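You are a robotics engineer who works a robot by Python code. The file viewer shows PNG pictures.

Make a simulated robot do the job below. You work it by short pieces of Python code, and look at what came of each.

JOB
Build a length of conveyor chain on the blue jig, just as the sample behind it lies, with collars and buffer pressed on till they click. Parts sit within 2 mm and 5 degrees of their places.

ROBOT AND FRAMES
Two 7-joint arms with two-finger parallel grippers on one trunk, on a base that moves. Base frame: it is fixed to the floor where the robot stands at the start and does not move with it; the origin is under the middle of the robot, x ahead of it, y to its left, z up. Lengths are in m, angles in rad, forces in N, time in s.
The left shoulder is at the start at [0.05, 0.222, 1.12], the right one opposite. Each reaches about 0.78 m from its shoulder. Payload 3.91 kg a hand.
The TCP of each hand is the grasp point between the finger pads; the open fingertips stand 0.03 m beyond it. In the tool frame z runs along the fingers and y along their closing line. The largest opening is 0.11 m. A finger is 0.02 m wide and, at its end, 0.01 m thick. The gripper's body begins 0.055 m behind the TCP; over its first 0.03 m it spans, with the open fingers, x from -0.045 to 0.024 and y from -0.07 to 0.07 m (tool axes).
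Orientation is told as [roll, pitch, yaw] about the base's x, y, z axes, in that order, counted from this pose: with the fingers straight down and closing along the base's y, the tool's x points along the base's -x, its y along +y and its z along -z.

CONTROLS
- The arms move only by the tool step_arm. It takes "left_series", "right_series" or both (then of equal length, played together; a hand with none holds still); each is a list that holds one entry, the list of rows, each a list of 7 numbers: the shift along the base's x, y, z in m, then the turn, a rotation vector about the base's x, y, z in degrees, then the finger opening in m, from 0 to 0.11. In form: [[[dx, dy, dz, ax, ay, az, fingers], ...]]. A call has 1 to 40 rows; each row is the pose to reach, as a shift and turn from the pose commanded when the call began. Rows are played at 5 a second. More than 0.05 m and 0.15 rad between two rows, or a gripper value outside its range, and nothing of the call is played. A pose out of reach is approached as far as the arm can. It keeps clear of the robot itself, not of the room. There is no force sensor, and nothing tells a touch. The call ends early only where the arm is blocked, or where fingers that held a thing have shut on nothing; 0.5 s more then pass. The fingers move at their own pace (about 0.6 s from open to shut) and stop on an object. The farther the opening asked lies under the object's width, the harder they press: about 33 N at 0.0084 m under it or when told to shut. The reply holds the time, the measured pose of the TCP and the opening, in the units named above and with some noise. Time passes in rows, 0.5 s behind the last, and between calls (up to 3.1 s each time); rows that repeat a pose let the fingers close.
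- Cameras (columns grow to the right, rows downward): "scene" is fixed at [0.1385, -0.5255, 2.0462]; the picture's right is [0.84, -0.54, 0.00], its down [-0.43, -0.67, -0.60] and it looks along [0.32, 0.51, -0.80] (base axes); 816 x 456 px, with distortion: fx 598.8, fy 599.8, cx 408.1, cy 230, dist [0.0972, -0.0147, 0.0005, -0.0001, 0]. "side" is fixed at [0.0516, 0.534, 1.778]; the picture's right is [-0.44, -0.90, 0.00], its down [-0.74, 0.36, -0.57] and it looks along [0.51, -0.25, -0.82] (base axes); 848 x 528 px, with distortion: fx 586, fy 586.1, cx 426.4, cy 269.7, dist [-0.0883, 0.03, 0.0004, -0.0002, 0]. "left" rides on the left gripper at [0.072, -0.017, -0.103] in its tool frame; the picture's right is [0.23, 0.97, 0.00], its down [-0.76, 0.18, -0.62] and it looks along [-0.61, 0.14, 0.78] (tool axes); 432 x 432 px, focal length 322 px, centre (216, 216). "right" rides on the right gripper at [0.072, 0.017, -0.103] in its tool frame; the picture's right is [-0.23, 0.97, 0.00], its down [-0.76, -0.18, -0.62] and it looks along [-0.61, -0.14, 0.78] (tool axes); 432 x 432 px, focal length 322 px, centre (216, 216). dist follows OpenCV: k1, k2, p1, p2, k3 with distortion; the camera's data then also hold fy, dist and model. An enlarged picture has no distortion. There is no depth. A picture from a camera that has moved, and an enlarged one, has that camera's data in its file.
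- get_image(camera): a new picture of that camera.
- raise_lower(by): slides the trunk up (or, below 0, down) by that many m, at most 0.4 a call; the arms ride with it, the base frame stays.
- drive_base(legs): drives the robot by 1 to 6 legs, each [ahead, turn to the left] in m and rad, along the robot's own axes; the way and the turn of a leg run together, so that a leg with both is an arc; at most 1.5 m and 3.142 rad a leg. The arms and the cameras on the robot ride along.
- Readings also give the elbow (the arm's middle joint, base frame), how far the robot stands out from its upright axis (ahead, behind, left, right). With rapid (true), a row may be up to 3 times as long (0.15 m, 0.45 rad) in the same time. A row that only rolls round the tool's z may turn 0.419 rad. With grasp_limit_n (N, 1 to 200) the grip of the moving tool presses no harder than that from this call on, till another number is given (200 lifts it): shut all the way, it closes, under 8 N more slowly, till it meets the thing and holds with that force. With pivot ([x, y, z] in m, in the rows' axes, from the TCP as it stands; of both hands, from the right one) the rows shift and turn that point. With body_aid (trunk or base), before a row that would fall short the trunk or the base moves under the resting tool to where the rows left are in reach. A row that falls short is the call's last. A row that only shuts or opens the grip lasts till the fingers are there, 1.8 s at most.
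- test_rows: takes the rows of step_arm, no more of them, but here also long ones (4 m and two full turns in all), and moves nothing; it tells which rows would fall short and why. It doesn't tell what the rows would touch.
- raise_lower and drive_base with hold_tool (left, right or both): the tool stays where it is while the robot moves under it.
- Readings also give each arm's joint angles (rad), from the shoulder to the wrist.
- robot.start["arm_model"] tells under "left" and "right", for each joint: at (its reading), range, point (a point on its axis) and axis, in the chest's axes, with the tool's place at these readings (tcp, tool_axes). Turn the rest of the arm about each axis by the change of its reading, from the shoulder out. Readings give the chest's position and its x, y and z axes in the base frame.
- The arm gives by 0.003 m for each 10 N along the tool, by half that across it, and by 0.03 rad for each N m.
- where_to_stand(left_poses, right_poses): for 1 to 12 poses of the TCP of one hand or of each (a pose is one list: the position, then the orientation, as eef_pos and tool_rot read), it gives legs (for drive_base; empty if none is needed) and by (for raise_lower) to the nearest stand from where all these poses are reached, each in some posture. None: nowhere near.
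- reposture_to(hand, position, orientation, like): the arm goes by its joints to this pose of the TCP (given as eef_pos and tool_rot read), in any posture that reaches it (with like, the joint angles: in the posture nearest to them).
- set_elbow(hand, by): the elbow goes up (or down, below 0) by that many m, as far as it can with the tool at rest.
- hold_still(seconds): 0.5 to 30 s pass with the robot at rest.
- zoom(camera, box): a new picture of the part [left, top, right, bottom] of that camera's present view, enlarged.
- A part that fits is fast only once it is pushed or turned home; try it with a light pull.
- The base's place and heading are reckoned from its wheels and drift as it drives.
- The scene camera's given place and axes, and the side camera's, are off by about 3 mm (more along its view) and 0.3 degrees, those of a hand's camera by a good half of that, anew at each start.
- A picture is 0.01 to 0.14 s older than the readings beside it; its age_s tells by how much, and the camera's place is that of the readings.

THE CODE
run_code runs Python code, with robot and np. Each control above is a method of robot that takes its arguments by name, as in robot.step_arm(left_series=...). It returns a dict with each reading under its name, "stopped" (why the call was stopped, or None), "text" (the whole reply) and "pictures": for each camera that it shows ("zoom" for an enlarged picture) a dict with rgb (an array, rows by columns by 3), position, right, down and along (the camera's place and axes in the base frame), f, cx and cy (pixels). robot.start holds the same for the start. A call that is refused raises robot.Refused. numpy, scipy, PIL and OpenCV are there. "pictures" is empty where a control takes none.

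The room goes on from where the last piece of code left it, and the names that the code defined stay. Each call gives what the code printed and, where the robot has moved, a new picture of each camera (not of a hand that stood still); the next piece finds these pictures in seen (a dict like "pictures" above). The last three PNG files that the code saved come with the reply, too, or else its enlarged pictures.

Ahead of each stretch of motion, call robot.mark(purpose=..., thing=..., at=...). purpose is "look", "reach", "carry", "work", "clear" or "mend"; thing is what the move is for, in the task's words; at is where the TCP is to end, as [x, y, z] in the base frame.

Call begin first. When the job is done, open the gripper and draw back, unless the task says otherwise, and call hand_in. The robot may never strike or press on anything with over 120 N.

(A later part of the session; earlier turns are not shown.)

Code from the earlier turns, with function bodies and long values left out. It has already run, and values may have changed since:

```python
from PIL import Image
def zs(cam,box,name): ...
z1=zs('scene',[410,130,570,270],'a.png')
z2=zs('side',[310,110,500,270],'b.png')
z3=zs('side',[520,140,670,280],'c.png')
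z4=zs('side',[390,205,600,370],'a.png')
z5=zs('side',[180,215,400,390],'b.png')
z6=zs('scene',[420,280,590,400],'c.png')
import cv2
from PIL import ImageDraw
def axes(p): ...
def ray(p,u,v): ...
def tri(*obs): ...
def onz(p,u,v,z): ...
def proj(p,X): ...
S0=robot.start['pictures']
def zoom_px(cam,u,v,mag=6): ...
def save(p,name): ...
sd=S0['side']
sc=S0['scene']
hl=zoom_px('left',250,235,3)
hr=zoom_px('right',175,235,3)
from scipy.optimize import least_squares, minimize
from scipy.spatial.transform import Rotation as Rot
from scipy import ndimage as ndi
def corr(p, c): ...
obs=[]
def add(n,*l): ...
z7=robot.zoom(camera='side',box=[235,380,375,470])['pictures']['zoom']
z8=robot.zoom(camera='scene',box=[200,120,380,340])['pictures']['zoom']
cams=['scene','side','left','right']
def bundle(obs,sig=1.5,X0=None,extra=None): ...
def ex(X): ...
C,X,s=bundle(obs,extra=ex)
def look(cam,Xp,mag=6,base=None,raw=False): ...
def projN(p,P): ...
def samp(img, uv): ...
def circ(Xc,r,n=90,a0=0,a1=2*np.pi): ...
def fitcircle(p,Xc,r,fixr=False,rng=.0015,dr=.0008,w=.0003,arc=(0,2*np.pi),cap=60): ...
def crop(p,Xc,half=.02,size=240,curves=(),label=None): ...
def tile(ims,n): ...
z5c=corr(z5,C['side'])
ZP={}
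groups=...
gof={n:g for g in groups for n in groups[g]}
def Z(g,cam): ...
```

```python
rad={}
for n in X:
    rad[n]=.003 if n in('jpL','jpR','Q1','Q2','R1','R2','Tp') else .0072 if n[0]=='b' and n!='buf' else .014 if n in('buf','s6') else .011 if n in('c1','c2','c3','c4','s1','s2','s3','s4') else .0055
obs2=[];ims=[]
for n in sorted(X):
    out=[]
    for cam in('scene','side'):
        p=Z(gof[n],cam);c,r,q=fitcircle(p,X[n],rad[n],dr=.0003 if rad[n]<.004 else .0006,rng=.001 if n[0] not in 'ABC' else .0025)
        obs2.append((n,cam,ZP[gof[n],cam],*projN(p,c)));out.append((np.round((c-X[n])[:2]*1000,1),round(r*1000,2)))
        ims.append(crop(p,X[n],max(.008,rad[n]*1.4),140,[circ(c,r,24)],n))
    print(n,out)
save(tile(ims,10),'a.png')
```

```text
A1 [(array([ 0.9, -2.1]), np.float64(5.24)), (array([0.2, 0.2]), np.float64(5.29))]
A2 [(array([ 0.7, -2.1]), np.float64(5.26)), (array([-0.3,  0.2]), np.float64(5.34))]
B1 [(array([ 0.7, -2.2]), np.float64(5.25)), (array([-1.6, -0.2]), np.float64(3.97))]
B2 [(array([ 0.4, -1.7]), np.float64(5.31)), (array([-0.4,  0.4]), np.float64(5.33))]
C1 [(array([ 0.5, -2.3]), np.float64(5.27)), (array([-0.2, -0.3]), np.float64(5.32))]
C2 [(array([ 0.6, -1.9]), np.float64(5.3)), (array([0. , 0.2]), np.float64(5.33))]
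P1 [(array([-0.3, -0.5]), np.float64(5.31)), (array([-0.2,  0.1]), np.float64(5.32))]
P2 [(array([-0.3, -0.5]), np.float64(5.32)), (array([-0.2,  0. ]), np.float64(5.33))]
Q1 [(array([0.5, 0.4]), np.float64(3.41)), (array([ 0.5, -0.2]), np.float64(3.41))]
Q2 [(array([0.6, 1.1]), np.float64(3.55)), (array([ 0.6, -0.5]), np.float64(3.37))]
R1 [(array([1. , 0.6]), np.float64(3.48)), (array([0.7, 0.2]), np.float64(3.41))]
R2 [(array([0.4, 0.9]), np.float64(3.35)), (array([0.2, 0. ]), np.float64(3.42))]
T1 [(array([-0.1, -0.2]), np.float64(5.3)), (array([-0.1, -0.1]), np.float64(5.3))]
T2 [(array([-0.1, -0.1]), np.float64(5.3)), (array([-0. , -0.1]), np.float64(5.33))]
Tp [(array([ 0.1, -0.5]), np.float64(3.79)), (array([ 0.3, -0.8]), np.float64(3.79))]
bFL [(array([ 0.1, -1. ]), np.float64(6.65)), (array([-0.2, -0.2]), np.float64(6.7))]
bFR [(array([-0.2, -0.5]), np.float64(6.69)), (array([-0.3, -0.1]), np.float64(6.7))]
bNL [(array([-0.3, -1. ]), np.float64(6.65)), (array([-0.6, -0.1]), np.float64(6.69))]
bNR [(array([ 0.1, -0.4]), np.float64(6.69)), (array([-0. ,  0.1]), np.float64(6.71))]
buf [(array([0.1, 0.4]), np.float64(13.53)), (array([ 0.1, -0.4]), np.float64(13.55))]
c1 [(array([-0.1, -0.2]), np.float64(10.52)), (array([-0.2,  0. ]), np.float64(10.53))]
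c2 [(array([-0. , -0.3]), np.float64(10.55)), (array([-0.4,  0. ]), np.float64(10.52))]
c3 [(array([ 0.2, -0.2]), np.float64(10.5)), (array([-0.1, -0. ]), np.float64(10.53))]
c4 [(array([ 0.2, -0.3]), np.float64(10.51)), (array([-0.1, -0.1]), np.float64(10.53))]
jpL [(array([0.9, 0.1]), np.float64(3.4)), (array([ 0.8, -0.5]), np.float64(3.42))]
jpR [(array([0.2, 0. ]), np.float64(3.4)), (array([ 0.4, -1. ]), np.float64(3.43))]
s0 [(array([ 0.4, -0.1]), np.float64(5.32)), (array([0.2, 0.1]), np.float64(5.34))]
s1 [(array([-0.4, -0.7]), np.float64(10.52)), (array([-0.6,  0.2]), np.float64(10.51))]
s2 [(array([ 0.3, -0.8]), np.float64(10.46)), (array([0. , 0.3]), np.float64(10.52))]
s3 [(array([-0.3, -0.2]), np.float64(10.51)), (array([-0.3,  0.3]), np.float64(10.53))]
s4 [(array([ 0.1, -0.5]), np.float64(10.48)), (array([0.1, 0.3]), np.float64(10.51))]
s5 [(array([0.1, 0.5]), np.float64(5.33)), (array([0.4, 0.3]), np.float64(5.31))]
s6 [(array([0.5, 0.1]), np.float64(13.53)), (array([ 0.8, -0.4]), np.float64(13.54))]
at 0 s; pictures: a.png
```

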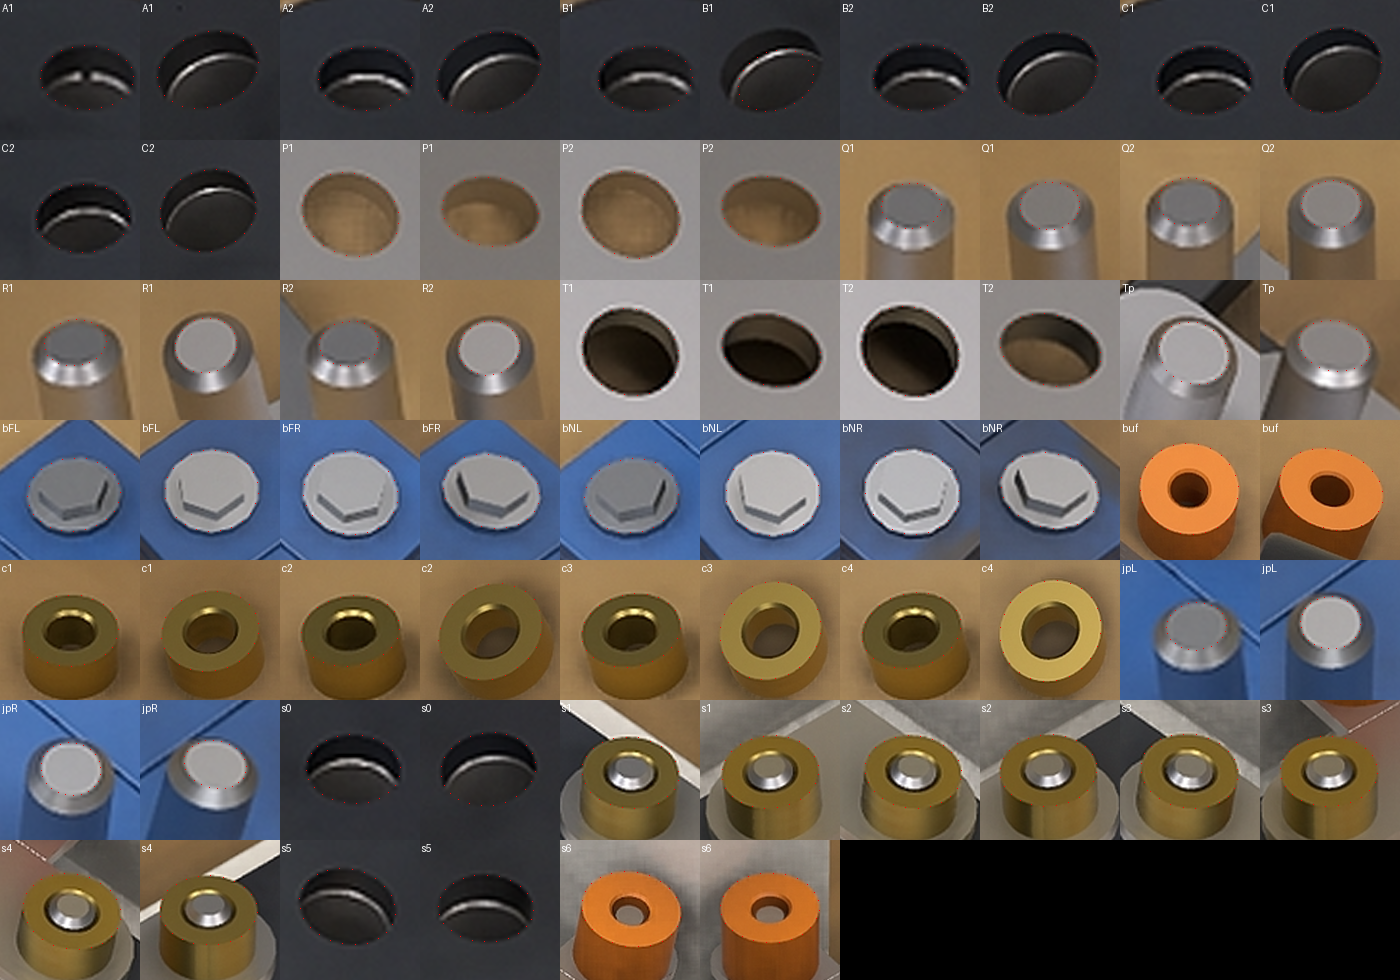

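```python
for n in X:
    rad[n]=.0038 if n=='Tp' else .0034 if n in('jpL','jpR','Q1','Q2','R1','R2') else .0067 if n[0]=='b' and n!='buf' else .01354 if n in('buf','s6') else .01052 if n in('c1','c2','c3','c4','s1','s2','s3','s4') else .00531
obs2=[o for o in obs2 if not(o[0]=='B1' and o[1]=='side')]
p=Z('B','side');c,r,q=fitcircle(p,X['B1'],rad['B1'],fixr=True,rng=.0006);obs2.append(('B1','side',ZP['B','side'],*projN(p,c)))
ims=[]
for n,cam in [('jpL','left'),('bNL','left'),('bFL','left'),('c4','left'),('buf','right'),('bNR','right')]:
    pr=look(cam,X[n],raw=True);p=corr(pr,C[cam]);c,r,q=fitcircle(p,X[n],rad[n],fixr=True,rng=.002)
    obs2.append((n,cam,pr,*projN(p,c)));print(n,(c-X[n])*1000,pr['position'],pr['along'])
    ims.append(crop(p,X[n],max(.008,rad[n]*1.4),200,[circ(c,r,24)],n))
save(tile(ims,6),'a.png')
def ex(X):
    r=[(X[a][2]-X[b][2])/.0001 for a,b in [('c1','c2'),('c1','c3'),('c1','c4'),('jpL','jpR'),('bNL','bNR'),('bFL','bFR'),('bNL','bFL'),('s0','s5'),('Q1','R1'),('Q2','R2'),('A1','C1'),('A2','C2'),('s1','s4')]]
    return r
C,X,s=bundle(obs2,sig=.4,extra=ex)
for c in cams: print(c,C[c][:3]*1000,np.degrees(C[c][3:]))
for n in X: print(n,X[n])
print(np.abs(s.fun).max(),np.sqrt(np.mean(s.fun**2)))
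for a,b in [('A1','A2'),('B1','B2'),('C1','C2'),('P1','P2'),('Q1','Q2'),('R1','R2'),('T1','T2'),('jpL','jpR'),('s0','s5'),('s1','s2'),('s2','s3'),('bFL','bFR'),('bNL','bNR')]:
    d=X[a]-X[b];print(a,b,round(np.linalg.norm(d)*1000,2),round(np.degrees(np.arctan2(d[1],d[0])),2),(X[a]+X[b])/2)
def ortho(p,Xc,hx,hy,res,yaw):
    # picture: right = -y' (robot's right), up = +x'
    ex_=np.array([np.cos(yaw),np.sin(yaw),0]);ey=np.array([-np.sin(yaw),np.cos(yaw),0])
    a=-(np.arange(int(2*hy/res))+.5)*res+hy;b=-(np.arange(int(2*hx/res))+.5)*res+hx
    P=np.array(Xc)+a[None,:,None]*ey+b[:,None,None]*ex_
    return samp(p['rgb'].astype(float),projN(p,P)).astype(np.uint8)
d=X['jpL']-X['jpR'];JY=np.arctan2(d[1],d[0])-np.pi/2;JC=(X['jpL']+X['jpR'])/2
ims=[]
for k in(.2,-.2):
    for cam in('scene','side'):
        Xc=JC+d*k;Xc[2]=.853
        ZP['pk%d'%(k>0),cam]=look(cam,Xc,raw=True)
        ims.append(ortho(Z('pk%d'%(k>0),cam),Xc,.045,.06,.0002,JY))
save(tile(ims,2),'b.png')
```

```text
jpL [1.7905 0.4195 0.    ] [0.1661 0.2256 1.2211] [ 0.6067  0.1404 -0.7823]
bNL [-0.0439  0.0092  0.    ] [0.1661 0.2256 1.2211] [ 0.6067  0.1404 -0.7823]
bFL [ 0.0325 -0.1108  0.    ] [0.1661 0.2256 1.2211] [ 0.6067  0.1404 -0.7823]
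c4 [ 1.3779 -0.4177  0.    ] [0.1661 0.2256 1.2211] [ 0.6067  0.1404 -0.7823]
buf [ 0.4943 -0.0543  0.    ] [0.205  0.0431 1.2217] [ 0.6081 -0.1417 -0.7812]
bNR [-0.1296  0.1075  0.    ] [0.205  0.0431 1.2217] [ 0.6081 -0.1417 -0.7812]
scene [-0.0902  1.5801 -1.7249] [0.383  0.1653 0.0456]
side [ 0.0288 -1.5176  1.5984] [ 0.0066 -0.0031 -0.1806]
left [-0.0644 -0.5677 -2.0369] [-0.0474 -0.0093 -0.0144]
right [0.9546 0.2965 0.9734] [ 0.0356 -0.0838 -0.0142]
A1 [0.8803 0.5797 0.871 ]
A2 [0.8435 0.6309 0.8709]
B1 [0.7629 0.627  0.8711]
B2 [0.7151 0.586  0.871 ]
C1 [0.642  0.5491 0.871 ]
C2 [0.6259 0.4882 0.8709]
P1 [ 0.7742 -0.1001  0.843 ]
P2 [ 0.7504 -0.1585  0.8429]
Q1 [0.6931 0.2907 0.8921]
Q2 [0.6342 0.2681 0.8921]
R1 [0.5137 0.4657 0.8921]
R2 [0.5161 0.4027 0.892 ]
T1 [ 0.6374 -0.1493  0.855 ]
T2 [ 0.6512 -0.2108  0.855 ]
Tp [ 0.6746 -0.1732  0.872 ]
bFL [0.5331 0.3267 0.8544]
bFR [ 0.6161 -0.0406  0.8544]
bNL [0.4784 0.3144 0.8544]
bNR [ 0.5613 -0.0529  0.8544]
buf [ 0.504  -0.0862  0.8589]
c1 [0.6937 0.4162 0.8499]
c2 [0.5209 0.6161 0.8499]
c3 [0.4338 0.5381 0.8499]
c4 [0.3739 0.5179 0.8499]
jpL [0.5125 0.2908 0.879 ]
jpR [ 0.5819 -0.0169  0.879 ]
s0 [0.7859 0.3525 0.8852]
s1 [0.7998 0.2909 0.9004]
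s2 [0.8137 0.2293 0.9004]
s3 [0.8276 0.1678 0.9005]
s4 [0.8416 0.1062 0.9004]
s5 [0.8554 0.0447 0.8852]
s6 [0.8649 0.1438 0.9095]
1.7409429105670435 0.26316350862831733
A1 A2 63.09 -54.28 [0.8619 0.6053 0.871 ]
B1 B2 63.02 40.59 [0.739  0.6065 0.871 ]
C1 C2 63.03 75.19 [0.6339 0.5186 0.871 ]
P1 P2 63.08 67.78 [ 0.7623 -0.1293  0.8429]
Q1 Q2 63.08 20.99 [0.6637 0.2794 0.8921]
R1 R2 63.09 92.21 [0.5149 0.4342 0.8921]
T1 T2 63.11 102.71 [ 0.6443 -0.18    0.855 ]
jpL jpR 315.43 102.72 [0.5472 0.1369 0.879 ]
s0 s5 315.56 102.72 [0.8207 0.1986 0.8852]
s1 s2 63.16 102.75 [0.8068 0.2601 0.9004]
s2 s3 63.07 102.72 [0.8207 0.1986 0.9005]
bFL bFR 376.55 102.73 [0.5746 0.1431 0.8544]
bNL bNR 376.52 102.72 [0.5199 0.1307 0.8544]
at 0 s; pictures: a.png, b.png
```

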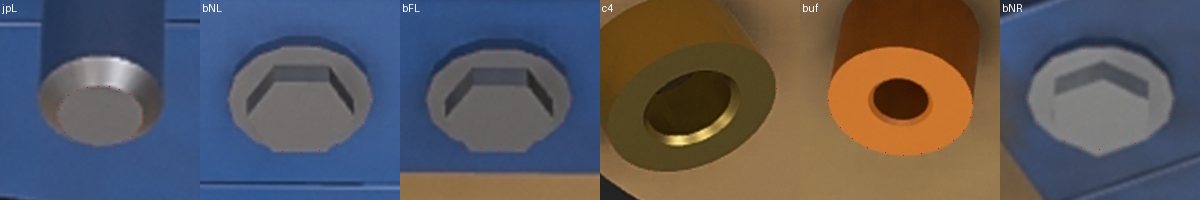

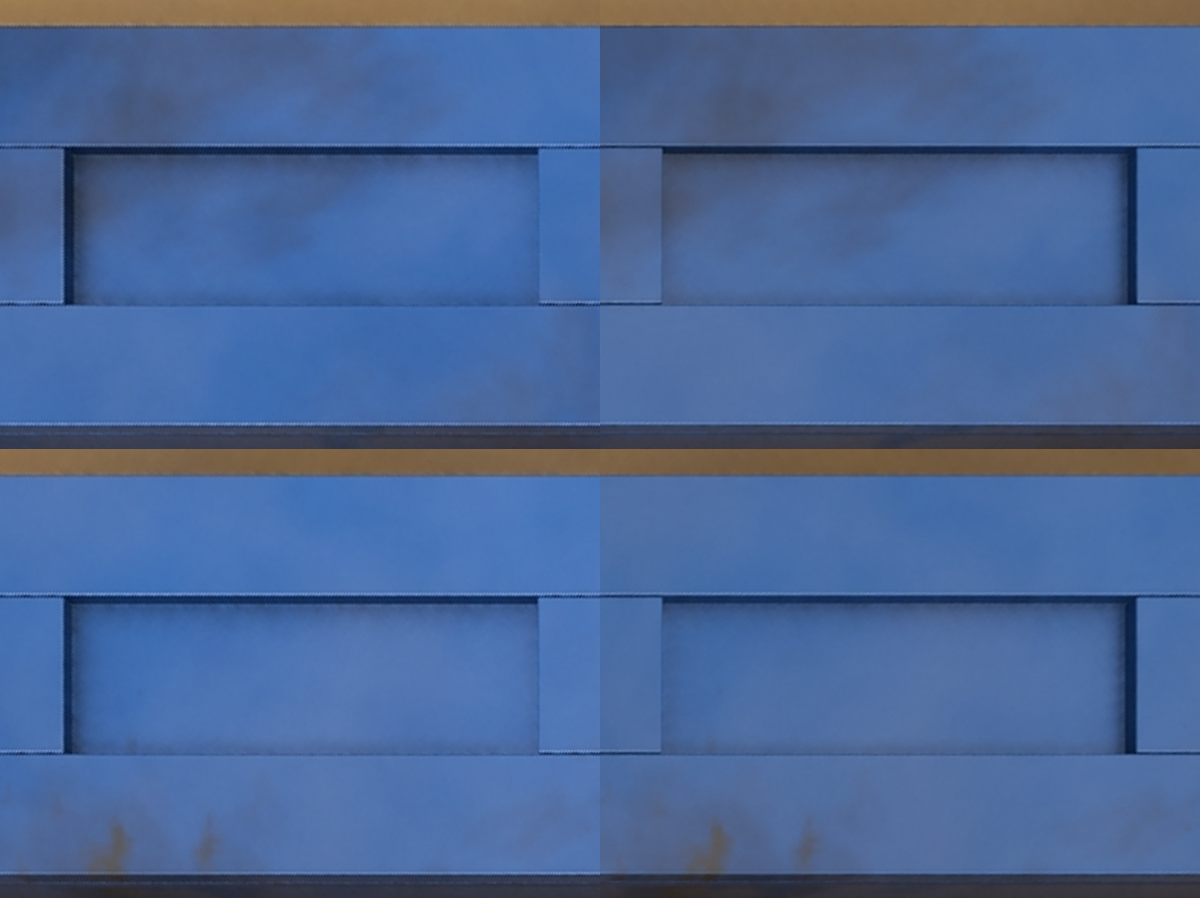

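```python
za=zs('scene',[40,250,340,456],'a.png')
zb=zs('side',[560,280,848,528],'b.png')
ZT=.839
def P6(x,y,z,yaw,pitch=0): return [x,y,z,0,np.radians(pitch),np.radians(yaw)]
print(robot.where_to_stand(left_poses=[P6(.862,.605,.88,35.7)])['text'])
print(robot.where_to_stand(left_poses=[P6(.862,.605,.88,35.7),P6(.547,.137,.92,12.7),P6(.374,.518,.87,30)])['text'])
print(robot.where_to_stand(left_poses=[P6(.739,.607,.88,40),P6(.547,.137,.92,12.7),P6(.374,.518,.87,30)],right_poses=[P6(.762,-.129,.87,-22),P6(.547,.137,.92,12.7),P6(.504,-.086,.87,0)])['text'])
```

```text
a.png (453, 816, 3) {'position': array([ 0.1385, -0.5255,  2.0462]), 'right': array([ 0.843, -0.538,  0.   ]), 'down': array([-0.4299, -0.6736, -0.6013]), 'along': array([ 0.3234,  0.5068, -0.7991]), 'f': 1334.4, 'cx': 879.7, 'cy': -43.0, 'age_s': 0.064}
b.png (527, 848, 3) {'position': array([0.0516, 0.534 , 1.778 ]), 'right': array([-0.4391, -0.8984,  0.    ]), 'down': array([-0.7368,  0.3601, -0.5723]), 'along': array([ 0.5141, -0.2513, -0.8201]), 'f': 1180.0, 'cx': -78.0, 'cy': -21.0, 'age_s': 0.105}
legs: [[0.0, 1.107], [0.3354, 0.0], [0.0, -2.154]]
by: 0.0
legs: None
by: None
legs: [[0.0, 0.588], [0.2704, 0.0], [0.0, -0.588]]
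by: 0.1
at 0 s; pictures: scene, side, a.png, b.png
```

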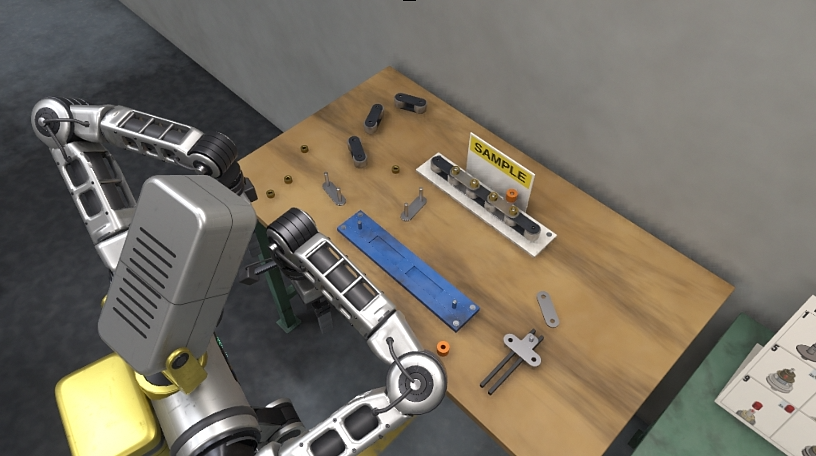

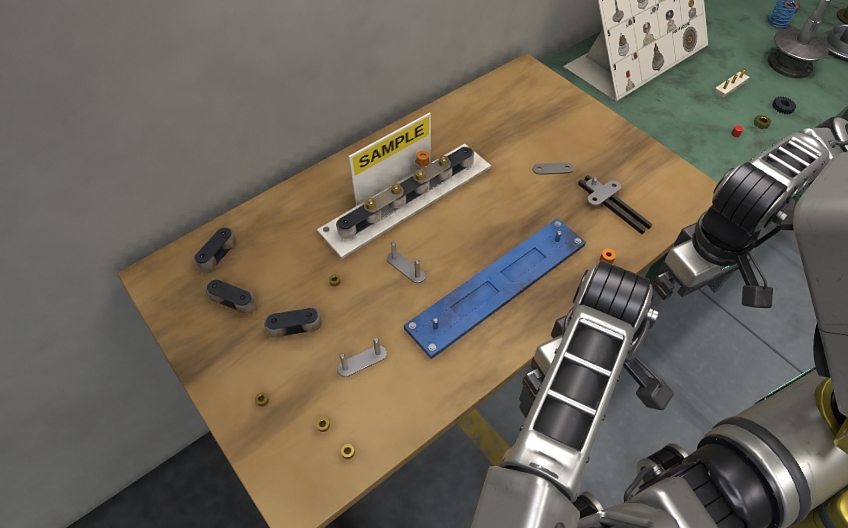

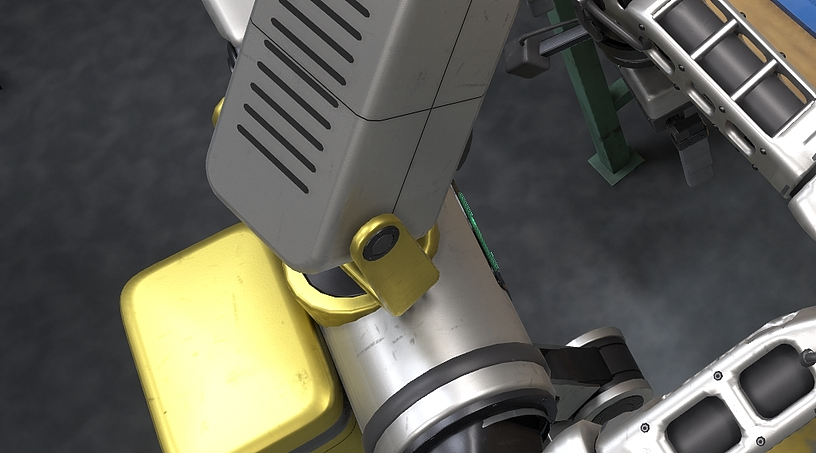

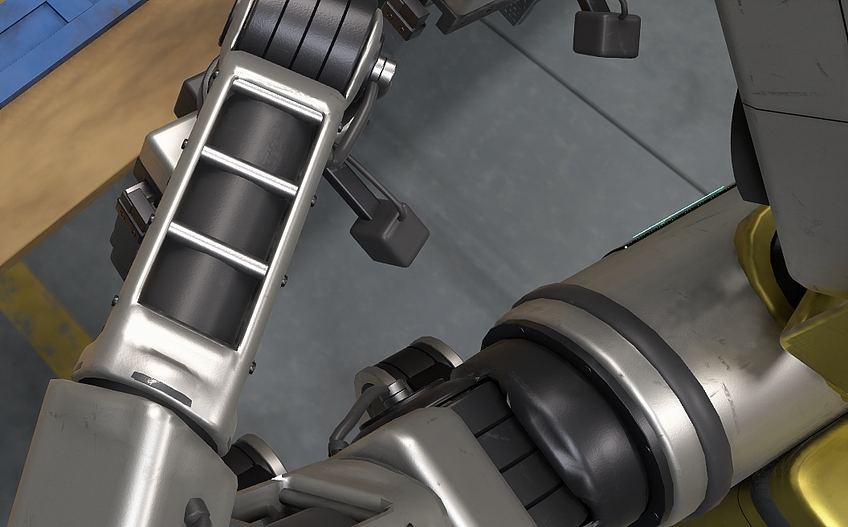

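```python
AM=robot.start['arm_model']
def fk(h,q,full=False):
    m=AM[h];R=np.eye(3);t=np.zeros(3);pts=[];ax=[]
    for i in range(7):
        a=np.array(m['axis'][i]);a=a/np.linalg.norm(a);p=np.array(m['point'][i])
        pts.append(R@p+t);ax.append(R@a)
        Ri=cv2.Rodrigues(a*(q[i]-m['at'][i]))[0]
        t=t+R@(p-Ri@p);R=R@Ri
    P=R@np.array(m['tcp'])+t;T=R@np.array(m['tool_axes']).T
    return (P,T,np.array(pts),np.array(ax)) if full else (P,T)
for h in('left','right'):
    P,T,pts,ax=fk(h,np.zeros(7),True);print(h,P,T,pts,ax,sep='\n')
zac=corr(za,C['scene']);zbc=corr(zb,C['side'])
print('knee?',tri((zac,595,345),(zbc,410,360)))
print('display',tri((zac,460,195),(zbc,635,237)),tri((zac,497,268),(zbc,723,187)))
ims=[]
for g,z,yaw in [('C',.871,75.19),('C',.867,75.19),('P',.843,67.78),('T',.855,102.71),('R',.843,92.21),('A',.871,-54.28)]:
    Xc=(X[g+'1']+X[g+'2'])/2;Xc[2]=z
    ims.append(ortho(Z(g,'side'),Xc,.05,.06,.0002,np.radians(yaw-90)))
save(tile(ims,3),'a.png')
```

```text
left
[ 0.05    0.2222 -0.7756]
[[-1.     -0.     -0.    ]
 [-0.      1.     -0.0001]
 [ 0.     -0.0001 -1.    ]]
[[ 0.05    0.1578  0.    ]
 [ 0.05    0.2222  0.    ]
 [ 0.05    0.2222 -0.0893]
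 [ 0.07    0.2222 -0.2976]
 [ 0.05    0.2222 -0.3898]
 [ 0.05    0.2222 -0.5856]
 [ 0.05    0.2222 -0.6406]]
[[ 0.     -1.      0.    ]
 [ 1.      0.     -0.    ]
 [ 0.0001 -0.      1.    ]
 [ 0.0001 -1.      0.    ]
 [-0.      0.0001  1.    ]
 [-0.     -1.      0.0001]
 [ 0.      0.0001  1.    ]]
right
[ 0.0499 -0.2222 -0.7756]
[[-1.      0.      0.0001]
 [ 0.      1.      0.    ]
 [-0.0001  0.     -1.    ]]
[[ 0.05   -0.1578  0.    ]
 [ 0.05   -0.2222  0.    ]
 [ 0.05   -0.2223 -0.0893]
 [ 0.07   -0.2223 -0.2976]
 [ 0.05   -0.2222 -0.3898]
 [ 0.05   -0.2222 -0.5856]
 [ 0.05   -0.2222 -0.6406]]
[[ 0.     -1.      0.    ]
 [-1.      0.     -0.0001]
 [ 0.      0.0001 -1.    ]
 [-0.     -1.     -0.    ]
 [ 0.     -0.0001 -1.    ]
 [-0.     -1.      0.    ]
 [ 0.0001  0.     -1.    ]]
knee? (array([0.1509, 0.025 , 0.7661]), [np.float64(2.82), np.float64(2.82)])
display (array([0.113 , 0.0359, 1.1188]), [np.float64(0.7), np.float64(0.7)]) (array([ 0.1135, -0.0353,  1.1196]), [np.float64(0.47), np.float64(0.47)])
at 0 s; pictures: a.png
```

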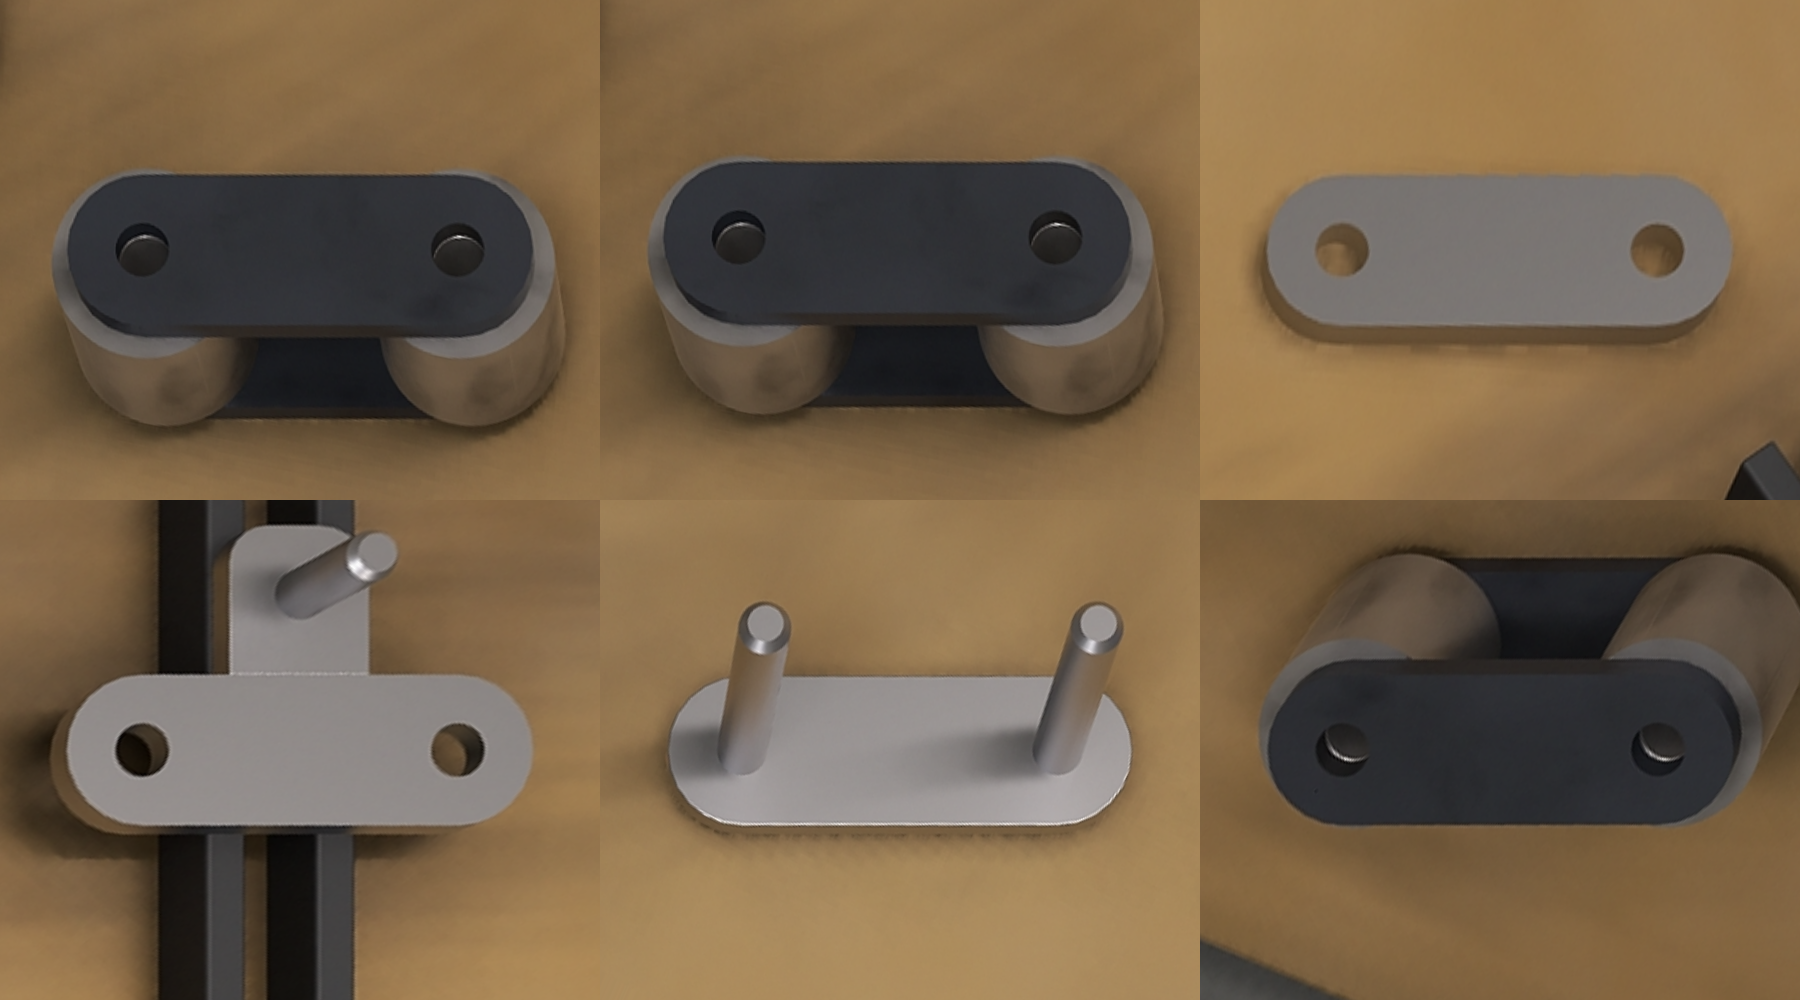

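```python
zc=zs('scene',[200,380,336,456],'a.png')
zd=zs('side',[600,430,760,528],'b.png')
ze=zs('scene',[300,380,436,456],'c.png')
```

```text
a.png (453, 816, 3) {'position': array([ 0.1385, -0.5255,  2.0462]), 'right': array([ 0.843, -0.538,  0.   ]), 'down': array([-0.4299, -0.6736, -0.6013]), 'along': array([ 0.3234,  0.5068, -0.7991]), 'f': 3608.8, 'cx': 1238.6, 'cy': -887.1, 'age_s': 0.064}
b.png (527, 848, 3) {'position': array([0.0516, 0.534 , 1.778 ]), 'right': array([-0.4391, -0.8984,  0.    ]), 'down': array([-0.7368,  0.3601, -0.5723]), 'along': array([ 0.5141, -0.2513, -0.8201]), 'f': 2897.8, 'cx': -870.9, 'cy': -803.4, 'age_s': 0.105}
c.png (453, 816, 3) {'position': array([ 0.1385, -0.5255,  2.0462]), 'right': array([ 0.843, -0.538,  0.   ]), 'down': array([-0.4299, -0.6736, -0.6013]), 'along': array([ 0.3234,  0.5068, -0.7991]), 'f': 3624.7, 'cx': 648.2, 'cy': -896.3, 'age_s': 0.064}
at 0 s; pictures: a.png, b.png, c.png
```

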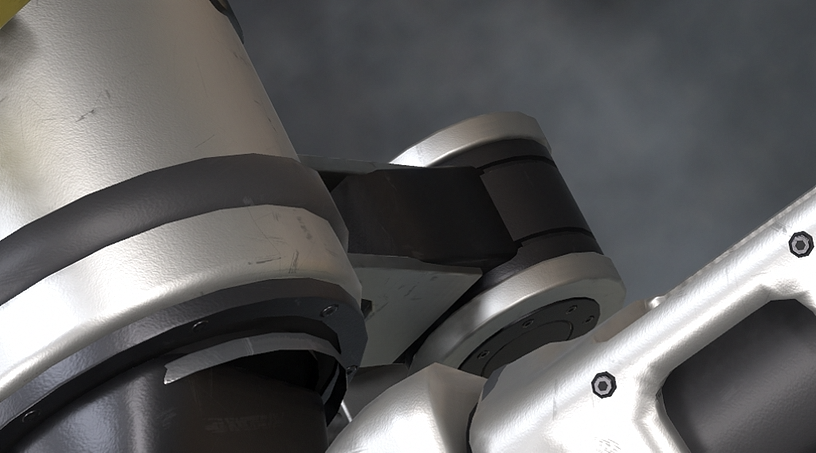

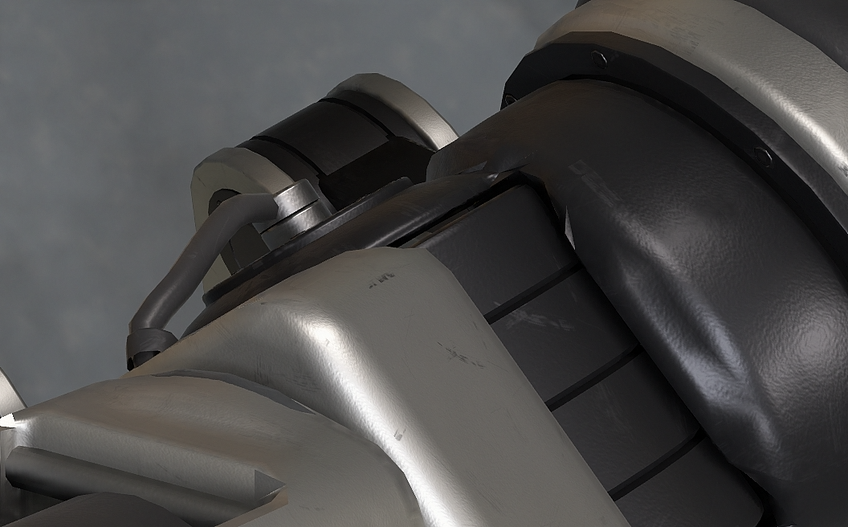

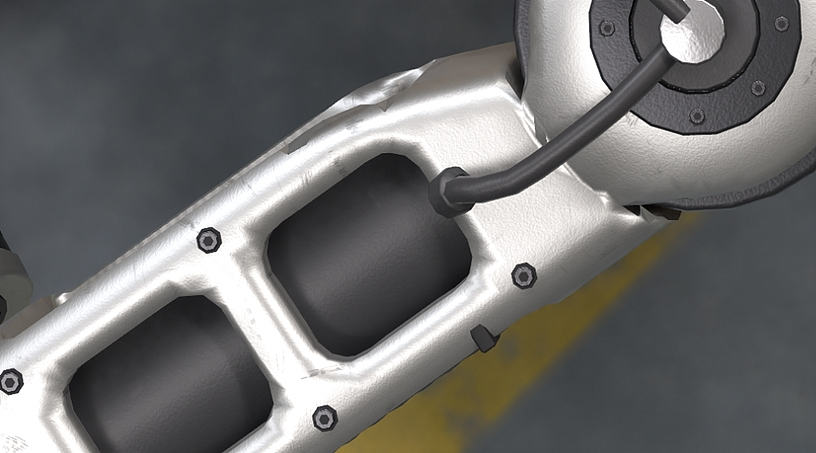

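```python
zcc=corr(zc,C['scene']);zdc=corr(zd,C['side'])
for z in(.3,.4,.45,.5,.55,.6,.7,.8):
    print(z,'R knee side',onz(zbc,410,380,z),'scene',onz(zcc,500,250,z),' inner disc tops',onz(zbc,425,337,z),onz(zbc,245,433,z))
print('left leg foot',onz(corr(S0['left'],C['left']),320,52,0),onz(corr(S0['scene'],C['scene']),287,325,0),'right',onz(corr(S0['left'],C['left']),10,50,0))
print('yellow',onz(corr(S0['left'],C['left']),155,0,0),onz(corr(S0['left'],C['left']),166,145,0))
sdc=corr(sd,C['side']);scc=corr(sc,C['scene'])
ej=np.array([np.cos(JY),np.sin(JY),0]);ey=np.array([-np.sin(JY),np.cos(JY),0])
for p,u,v in[(sdc,325,525),(sdc,530,362),(sdc,715,180),(scc,515,455),(scc,238,163),(scc,262,222)]:
    Xe=onz(p,u,v,ZT);print(Xe,Xe@ej,Xe@ey)
lc=corr(S0['left'],C['left'])
print([ (onz(lc,u,v,z)@ej) for u,v,z in[(250,156,ZT),(250,147.5,ZT-.025),(250,147.5,ZT-.03)]])
hl2=zoom_px('left',330,110,2);save(hl2,'a.png')
```

```text
0.3 R knee side [ 0.1722 -0.1932  0.3   ] scene [0.1538 0.1782 0.3   ]  inner disc tops [ 0.2061 -0.245   0.3   ] [0.21   0.0258 0.3   ]
0.4 R knee side [ 0.1641 -0.1441  0.4   ] scene [0.1528 0.1378 0.4   ]  inner disc tops [ 0.1958 -0.1924  0.4   ] [0.1994 0.0601 0.4   ]
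0.45 R knee side [ 0.1601 -0.1195  0.45  ] scene [0.1524 0.1176 0.45  ]  inner disc tops [ 0.1906 -0.166   0.45  ] [0.1941 0.0773 0.45  ]
0.5 R knee side [ 0.1561 -0.0949  0.5   ] scene [0.1519 0.0974 0.5   ]  inner disc tops [ 0.1855 -0.1397  0.5   ] [0.1888 0.0945 0.5   ]
0.55 R knee side [ 0.1521 -0.0703  0.55  ] scene [0.1514 0.0772 0.55  ]  inner disc tops [ 0.1803 -0.1134  0.55  ] [0.1835 0.1116 0.55  ]
0.6 R knee side [ 0.1481 -0.0458  0.6   ] scene [0.1509 0.057  0.6   ]  inner disc tops [ 0.1751 -0.0871  0.6   ] [0.1782 0.1288 0.6   ]
0.7 R knee side [0.14   0.0034 0.7   ] scene [0.15   0.0166 0.7   ]  inner disc tops [ 0.1648 -0.0344  0.7   ] [0.1676 0.1631 0.7   ]
0.8 R knee side [0.132  0.0525 0.8   ] scene [ 0.149  -0.0238  0.8   ]  inner disc tops [0.1545 0.0183 0.8   ] [0.157  0.1975 0.8   ]
left leg foot [0.3252 0.6297 0.    ] [0.3212 0.6255 0.    ] right [ 0.5616 -0.4114  0.    ]
yellow [ 0.3049  0.0585 -0.    ] [0.7934 0.1586 0.    ]
[0.2857 0.5923 0.839 ] 0.40909464112998534 0.5148367176402986
[0.3824 0.169  0.839 ] 0.41023885686212214 0.08070333581133157
[ 0.5756 -0.4427  0.839 ] 0.4639656886444435 -0.5585758753602283
[ 0.4998 -0.339   0.839 ] 0.41288325788800834 -0.44066984002883614
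[0.3473 0.6692 0.839 ] 0.48615501846663867 0.5763483569449607
[0.3181 0.4495 0.839 ] 0.40925794852596753 0.36846933615904065
[np.float64(0.4127877360452451), np.float64(0.4129224776759765), np.float64(0.41540743099053384)]
at 0 s; pictures: a.png
```

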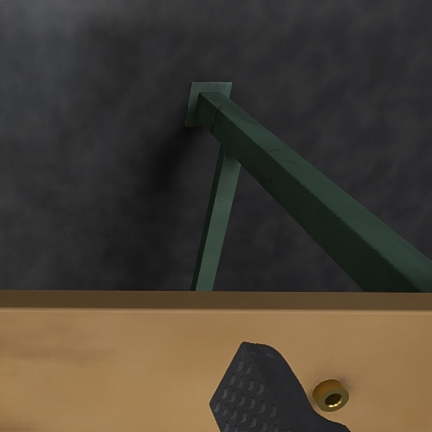

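```python
def Rz(a): a=np.radians(a);return np.array([[np.cos(a),-np.sin(a),0],[np.sin(a),np.cos(a),0],[0,0,1]])
def Ry(a): a=np.radians(a);return np.array([[np.cos(a),0,np.sin(a)],[0,1,0],[-np.sin(a),0,np.cos(a)]])
def Rx(a): a=np.radians(a);return np.array([[1,0,0],[0,np.cos(a),-np.sin(a)],[0,np.sin(a),np.cos(a)]])
T0=np.diag([-1.,1,-1])
def tool(psi,tilt=0):
    # psi: heading of tool x (camera side); tilt>0: fingers lean toward that heading
    return Rz(psi)@Ry(-tilt)@np.diag([1.,-1,-1])
def rpy2T(r): return Rot.from_euler('xyz',r).as_matrix()@T0
def T2rpy(T): return Rot.from_matrix(T@T0).as_euler('xyz')
def rod(a,t): return cv2.Rodrigues(np.array(a,float)*t)[0]
LIM=np.array(AM['left']['range'])
def ik_all(h,P,T,n=72):
    # chest frame; mirror right to left
    if h=='right':
        M=np.diag([1,-1,1.]);P=M@P;T=M@T@M
    S=np.array([.05,.2222,0]);W=P-.19*T[:,2];d=W-S;L=np.linalg.norm(d)
    u=np.array([.02,0,-.2976]);f=np.array([-.02,0,-.288]);lu,lf=np.linalg.norm(u),np.linalg.norm(f)
    c=(L*L-lu*lu-lf*lf)/(2*lu*lf)
    if abs(c)>1: return []
    q4=np.arccos(c)+np.arctan2(.02,.2976)+np.arctan2(.02,.288)
    R4=rod([0,-1,0],q4);w0=u+R4@f
    R0=Rot.align_vectors([d/L],[w0/np.linalg.norm(w0)])[0].as_matrix()
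    sw=np.linspace(0,2*np.pi,n,endpoint=False)
    Rs=Rot.from_rotvec(sw[:,None]*d/L).as_matrix()@R0
    e=Rot.from_matrix(Rs).as_euler('YXZ')
    Rw=np.swapaxes(Rs@R4,1,2)@T@T0
    w=Rot.from_matrix(Rw).as_euler('ZYZ');wr=lambda a:(a+np.pi)%(2*np.pi)-np.pi
    out=[]
    for i in range(n):
        for a in (e[i],wr(np.array([e[i,0]+np.pi,np.pi-e[i,1],e[i,2]+np.pi]))):
            for b in (w[i],wr(np.array([w[i,0]+np.pi,-w[i,1],w[i,2]+np.pi]))):
                q=np.array([-a[0],a[1],a[2],q4,b[0],-b[1],b[2]])
                m=min((q-LIM[:,0]).min(),(LIM[:,1]-q).min())
                if m>0: out.append((m,q,S+Rs[i]@u))
    return out
for h in AM:
    P,T=fk(h,AM[h]['at']);o=ik_all(h,P,T,360);b=min(o,key=lambda s:np.linalg.norm(s[1]-AM[h]['at']));print(b)
import warnings;warnings.filterwarnings('ignore')
def J(k,z,out=0): return np.r_[(JC+ey*k*.06308+ej*out)[:2],z]
def mid(g,z): return np.r_[((X[g+'1']+X[g+'2'])/2)[:2],z]
jy=np.degrees(JY)
def chk(st,h,P,T):
    c=st[0]*ej+st[1]*ey+[0,0,st[3]];R=Rz(jy+st[2])
    o=[s for s in ik_all(h,R.T@(P-c),R.T@T) if s[2][2]+st[3]>1.0 and (s[2][1]>.22 or s[2][0]>.22)]
    if not o:
        W=R.T@(P-.19*T[:,2]-c)-[.05,.2222*(1 if h=='left' else -1),0];return 'X %.3f'%np.linalg.norm(W)
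    r=''
    for sg in(1,-1):
        oo=[s for s in o if s[1][5]*sg>0]
        if oo: b=max(oo,key=lambda s:s[0]);r+=' m%.2f %s'%(b[0],np.round(b[1],1))
    return r
def poses():
    L=[]
    L+=[('Q','left',mid('Q',.89),tool(-69)),('R','left',mid('R',.89),tool(2)),('pkL','left',J(1,.9),tool(jy)),('pkR','left',J(-1,.9),tool(jy))]
    L+=[('C','left',mid('C',.875),tool(-14.8)),('Bend','left',mid('B',.875),tool(-49.4)),('Bacr20','left',mid('B',.875),tool(40.6,20))]
    for t in(0,15,25,35): T=tool(35.7,t);L+=[('A%d'%t,'left',mid('A',.858)-.018*T[:,2],T),('jR%d'%t,'left',J(-2,.875)-.018*tool(jy,t)[:,2],tool(jy,t))]
    L+=[('jL','left',J(2,.89),tool(jy))]
    L+=[(c,'left',X[c]+[0,0,.02],tool(jy)) for c in('c1','c2','c3','c4')]
    L+=[('P','right',mid('P',.87),tool(67.8)),('T','right',mid('T',.882),tool(jy+90)),('PL','right',J(1,.916),tool(jy+90)),('TR','right',J(-1,.916),tool(jy+90)),('buf','right',X['buf']+[0,0,.015],tool(jy+45))]
    return L
for st in[(.24,.10,-12.7,1.12),(.25,.16,-25,1.10)]:
    print(st)
    for n,h,P,T in poses(): print(' ',n,chk(st,h,P,T))
```

```text
(np.float64(0.17770166937081422), array([ 0.0386,  2.1228,  0.6251,  2.3356, -0.7308,  1.5896, -2.1955]), array([0.0598, 0.4695, 0.1665]))
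(np.float64(0.13500041489103376), array([ 1.868 ,  0.1261, -1.1901,  1.8438, -1.1574,  1.8721, -1.3033]), array([0.3324, 0.2412, 0.0942]))
(0.24, 0.1, -12.7, 1.12)
  Q  m0.67 [ 1.7  0.6 -1.9  1.7 -1.5  1.3 -0.1] m0.09 [ 2.1  0.4 -2.4  1.7  2.1 -0.9  2.9]
  R  m0.17 [ 0.5  1.2 -0.5  2.3 -1.8  1.8  1. ] m0.17 [ 0.5  1.2 -0.5  2.3  1.3 -1.8 -2.2]
  pkL  m0.40 [ 1.5  0.5 -1.6  2.1 -1.7  1.5  1.9] m0.40 [ 1.5  0.5 -1.6  2.1  1.5 -1.5 -1.3]
  pkR  m0.44 [ 1.5  0.  -1.6  1.7 -1.6  1.5  1.9] m0.44 [ 1.5  0.  -1.6  1.7  1.5 -1.5 -1.3]
  C  m0.65 [ 1.7  1.2 -1.9  1.8 -1.6  1.4  0.3] m0.17 [ 2.1 -0.2  2.4  1.8 -2.  -0.9  1.7]
  Bend  m0.63 [ 1.6  0.9 -1.9  1.  -1.4  1.3 -0.8] m0.63 [ 1.6  0.9 -1.9  1.   1.8 -1.3  2.3]
  Bacr20  m0.81 [ 1.5  1.1 -1.7  1.4 -1.9  1.2  1.1] m0.81 [ 1.5  1.1 -1.7  1.4  1.3 -1.2 -2. ]
  A0 X 0.646
  jR0  m0.23 [ 1.4 -0.2 -1.6  1.4 -1.7  1.6  1.8] m0.23 [ 1.4 -0.2 -1.6  1.4  1.4 -1.6 -1.4]
  A15 X 0.595
  jR15  m0.19 [ 1.4 -0.2 -1.6  1.5 -2.   1.7  1.9] m0.19 [ 1.4 -0.2 -1.6  1.5  1.2 -1.7 -1.2]
  A25  m0.67 [ 1.3  0.7 -1.2  0.7 -2.2  1.2  0.7] m0.62 [ 1.6  0.7 -1.9  0.7  1.5 -1.  -2.4]
  jR25  m0.15 [ 1.3 -0.3 -1.6  1.6 -2.2  1.8  2. ] m0.15 [ 1.3 -0.3 -1.6  1.6  1.  -1.8 -1.2]
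  A35  m0.79 [ 1.4  0.8 -1.7  1.  -2.1  1.   1. ] m0.88 [ 1.4  0.8 -1.7  1.   1.1 -1.  -2.1]
  jR35  m0.10 [ 1.3 -0.3 -1.7  1.6 -2.3  1.9  2. ] m0.10 [ 1.3 -0.3 -1.7  1.6  0.8 -1.9 -1.1]
  jL  m0.24 [ 1.2  0.7 -1.4  2.3 -1.8  1.7  1.8] m0.24 [ 1.2  0.7 -1.4  2.3  1.4 -1.7 -1.4]
  c1  m0.68 [ 1.7  0.9 -1.9  1.6 -1.5  1.3  0.9] m0.68 [ 1.7  0.9 -1.9  1.6  1.6 -1.3 -2.2]
  c2  m0.56 [ 1.5  1.7 -1.7  2.  -1.6  1.4  0.5] m0.38 [ 2.   0.   2.2  2.  -1.9 -0.9  1.7]
  c3  m0.10 [-0.9  1.   0.8  2.4 -1.9  1.7  0.6] m0.10 [-0.9  1.   0.8  2.4  1.2 -1.7 -2.5]
  c4 X 0.193
  P  m0.67 [ 1.6  0.7 -1.9  1.2 -1.4  1.3 -0.7] m0.56 [ 1.7  0.7 -2.   1.2  1.8 -1.3  2.4]
  T  m0.61 [ 1.7  1.1 -2.   1.8 -1.5  1.3 -1.2] m0.61 [ 1.7  1.1 -2.   1.8  1.6 -1.3  2. ]
  PL  m0.52 [ 1.7  0.1 -1.7  1.9 -1.5  1.4 -0.1] m0.21 [ 2.3 -0.2 -2.2  1.9  2.3 -0.8  2.8]
  TR  m0.44 [ 1.6  0.6 -1.6  2.1 -1.6  1.5 -0.3] m0.25 [ 2.2  0.3 -2.3  2.1  1.9 -0.9  2.8]
  buf  m0.11 [ 0.6  1.1 -0.8  2.4 -1.9  1.8  0.1] m0.11 [-0.9  2.2  0.5  2.4  1.5 -1.  -2.9]
(0.25, 0.16, -25, 1.1)
  Q  m0.63 [ 1.7  0.7 -1.9  1.8 -1.5  1.4  0.1]
  R X 0.212
  pkL  m0.38 [ 1.5  0.5 -1.5  2.1 -1.6  1.6  2.1] m0.38 [ 1.5  0.5 -1.5  2.1  1.5 -1.6 -1.1]
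  pkR  m0.49 [ 1.6  0.1 -1.7  1.6 -1.5  1.5  2. ] m0.49 [ 1.6  0.1 -1.7  1.6  1.6 -1.5 -1.2]
  C  m0.50 [ 1.8  1.5 -2.   2.  -1.6  1.4  0.5] m0.34 [-0.8  1.7  0.6  2.   1.6 -1.4 -2.7]
  Bend  m0.59 [ 1.7  1.3 -1.9  1.4 -1.5  1.4 -0.6] m0.45 [ 1.9  0.1  2.1  1.4 -2.  -1.1  1.2]
  Bacr20  m0.68 [ 1.5  1.4 -1.6  1.7 -1.9  1.3  1.3] m0.68 [ 1.5  1.4 -1.6  1.7  1.2 -1.3 -1.9]
  A0 X 0.589
  jR0  m0.29 [ 1.5 -0.1 -1.6  1.3 -1.6  1.6  1.9] m0.29 [ 1.5 -0.1 -1.6  1.3  1.5 -1.6 -1.3]
  A15  m0.75 [ 1.6  1.  -1.7  1.  -1.7  1.3  0.9] m0.72 [ 1.6  1.  -1.7  1.   1.5 -1.3 -2.3]
  jR15  m0.23 [ 1.5 -0.2 -1.5  1.4 -1.9  1.7  2. ] m0.23 [ 1.5 -0.2 -1.5  1.4  1.2 -1.7 -1.1]
  A25  m0.82 [ 1.5  1.1 -1.7  1.2 -1.9  1.2  1.1] m0.82 [ 1.5  1.1 -1.7  1.2  1.2 -1.2 -2.1]
  jR25  m0.18 [ 1.4 -0.2 -1.6  1.5 -2.1  1.8  2.1] m0.18 [ 1.4 -0.2 -1.6  1.5  1.  -1.8 -1.1]
  A35  m0.73 [ 1.5  1.1 -1.8  1.4 -2.1  1.1  1.3] m0.85 [ 1.4  1.1 -1.6  1.4  1.  -1.2 -1.9]
  jR35  m0.12 [ 1.5 -0.3 -1.7  1.5 -2.2  1.8  2.2] m0.12 [ 1.5 -0.3 -1.7  1.5  1.  -1.8 -1. ]
  jL  m0.18 [ 1.2  0.7 -1.3  2.3 -1.7  1.8  2. ] m0.18 [ 1.2  0.7 -1.3  2.3  1.4 -1.8 -1.1]
  c1  m0.63 [ 1.7  1.1 -1.9  1.8 -1.6  1.4  1.2] m0.63 [ 1.7  1.1 -1.9  1.8  1.6 -1.4 -2. ]
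  c2  m0.29 [ 2.1  2.1 -2.   2.2 -1.8  1.7  0.6] m0.29 [ 2.1  2.1 -2.   2.2  1.4 -1.7 -2.6]
  c3 X 0.181
  c4 X 0.128
  P  m0.62 [ 1.6  0.3 -1.9  0.7 -1.3  1.4 -1.1] m0.62 [ 1.6  0.3 -1.9  0.7  1.9 -1.4  2.1]
  T  m0.64 [ 1.7  0.8 -1.9  1.5 -1.4  1.4 -1.4] m0.64 [ 1.7  0.8 -1.9  1.5  1.7 -1.4  1.7]
  PL  m0.49 [ 1.7  0.1 -1.7  1.8 -1.5  1.5 -0.3] m0.32 [ 2.2 -0.1 -2.1  1.8  2.2 -0.9  2.7]
  TR  m0.57 [ 1.8  0.5 -1.8  1.9 -1.4  1.4 -0.6] m0.48 [ 2.1  0.4 -2.1  1.9  1.9 -1.1  2.5]
  buf  m0.32 [ 1.1  1.1 -1.2  2.2 -1.8  1.7 -0.1] m0.04 [-0.8  2.5  0.4  2.2  1.8 -0.8  3. ]
at 0 s; pictures: none, as the robot has not moved
```

```python
cmd={h:[np.array(robot.start[h+'_eef_pos'],float),rpy2T([0,0,0])] for h in AM}
def row(h,P,T,o): return [float(v) for v in np.r_[P-cmd[h][0],np.degrees(Rot.from_matrix(T@cmd[h][1].T).as_rotvec()),o]]
def testseq(h,seq,base=(0,0,0)):
    R=Rz(base[2]);c=np.array([base[0],base[1],0])
    rows=[row(h,R.T@(P-c),R.T@T,.1) for P,T in seq]
    return robot.test_rows(**{h+'_series':[rows]})['text']
up=np.array([0,0,1.])
for base,tA in[((.225,.075,0),32),((.24,0,0),40)]:
    print('BASE',base)
    print(testseq('left',[(mid('Q',.97),tool(-69)),(mid('Q',.89),tool(-69)),(J(-1,.95),tool(jy)),(J(-1,.9),tool(jy)),(mid('R',.95),tool(2)),(mid('R',.89),tool(2)),(J(1,.95),tool(jy)),(J(1,.9),tool(jy)),(mid('C',.875),tool(-14.8)),(J(2,.97),tool(jy)),(J(2,.89),tool(jy)),(mid('B',.95),tool(-49.4)),(mid('B',.875),tool(-49.4)),(J(0,.89),tool(jy))],base))
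    TA=tool(35.7,tA);TJ=tool(jy,tA)
    print(testseq('left',[(mid('Q',.97),tool(-69)),(J(0,.95),tool(jy)),(mid('A',.92)-.018*TA[:,2],TA),(mid('A',.858)-.018*TA[:,2],TA),(J(-2,.96)-.018*TJ[:,2],TJ),(J(-2,.872)-.018*TJ[:,2],TJ),(X['c4']+.08*up,tool(jy)),(X['c4']+.02*up,tool(jy)),(J(1.5,.9),tool(jy)),(X['c3']+.02*up,tool(jy))],base))
    print(testseq('right',[(mid('P',.97),tool(67.8)),(mid('P',.87),tool(67.8)),(J(1,.916),tool(jy+90)),(mid('T',.882),tool(jy+90)),(J(-1,.916),tool(jy+90)),(X['buf']+.015*up,tool(jy+45)),(J(-1,.91,.031),tool(jy))],base))
```

```text
BASE (0.225, 0.075, 0)
left hand would fall short: row 3, 4, 5, 6, 7, 8, 9, 10, 11, 12, 13, 14 (row 3: joint 1, 2 at its end (1 is at the shoulder); short by 0.145 m and 2.932 rad; the last pose is in reach with the trunk moved by 0.05 m; with body_aid the robot looks for a place from which the rows are in reach)
left hand would fall short: row 2, 3, 4, 5, 6, 7, 8, 9, 10 (row 2: joint 1, 2, 7 at its end (1 is at the shoulder); short by 0.063 m and 1.693 rad; another posture of the arm reaches the last pose; with body_aid the robot looks for a place from which the rows are in reach)
every row is in reach
BASE (0.24, 0, 0)
left hand would fall short: row 3, 4, 5, 6, 7, 8, 9, 10, 11, 12, 13, 14 (row 3: joint 1, 7 at its end (1 is at the shoulder); short by 0.084 m and 1.745 rad; another posture of the arm reaches the last pose; with body_aid the robot looks for a place from which the rows are in reach)
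left hand would fall short: row 2, 3, 4, 5, 6, 7, 8, 9, 10 (row 2: joint 1, 7 at its end (1 is at the shoulder); short by 0.069 m and 1.833 rad; another posture of the arm reaches the last pose; with body_aid the robot looks for a place from which the rows are in reach)
every row is in reach
at 0 s; pictures: scene, side
```

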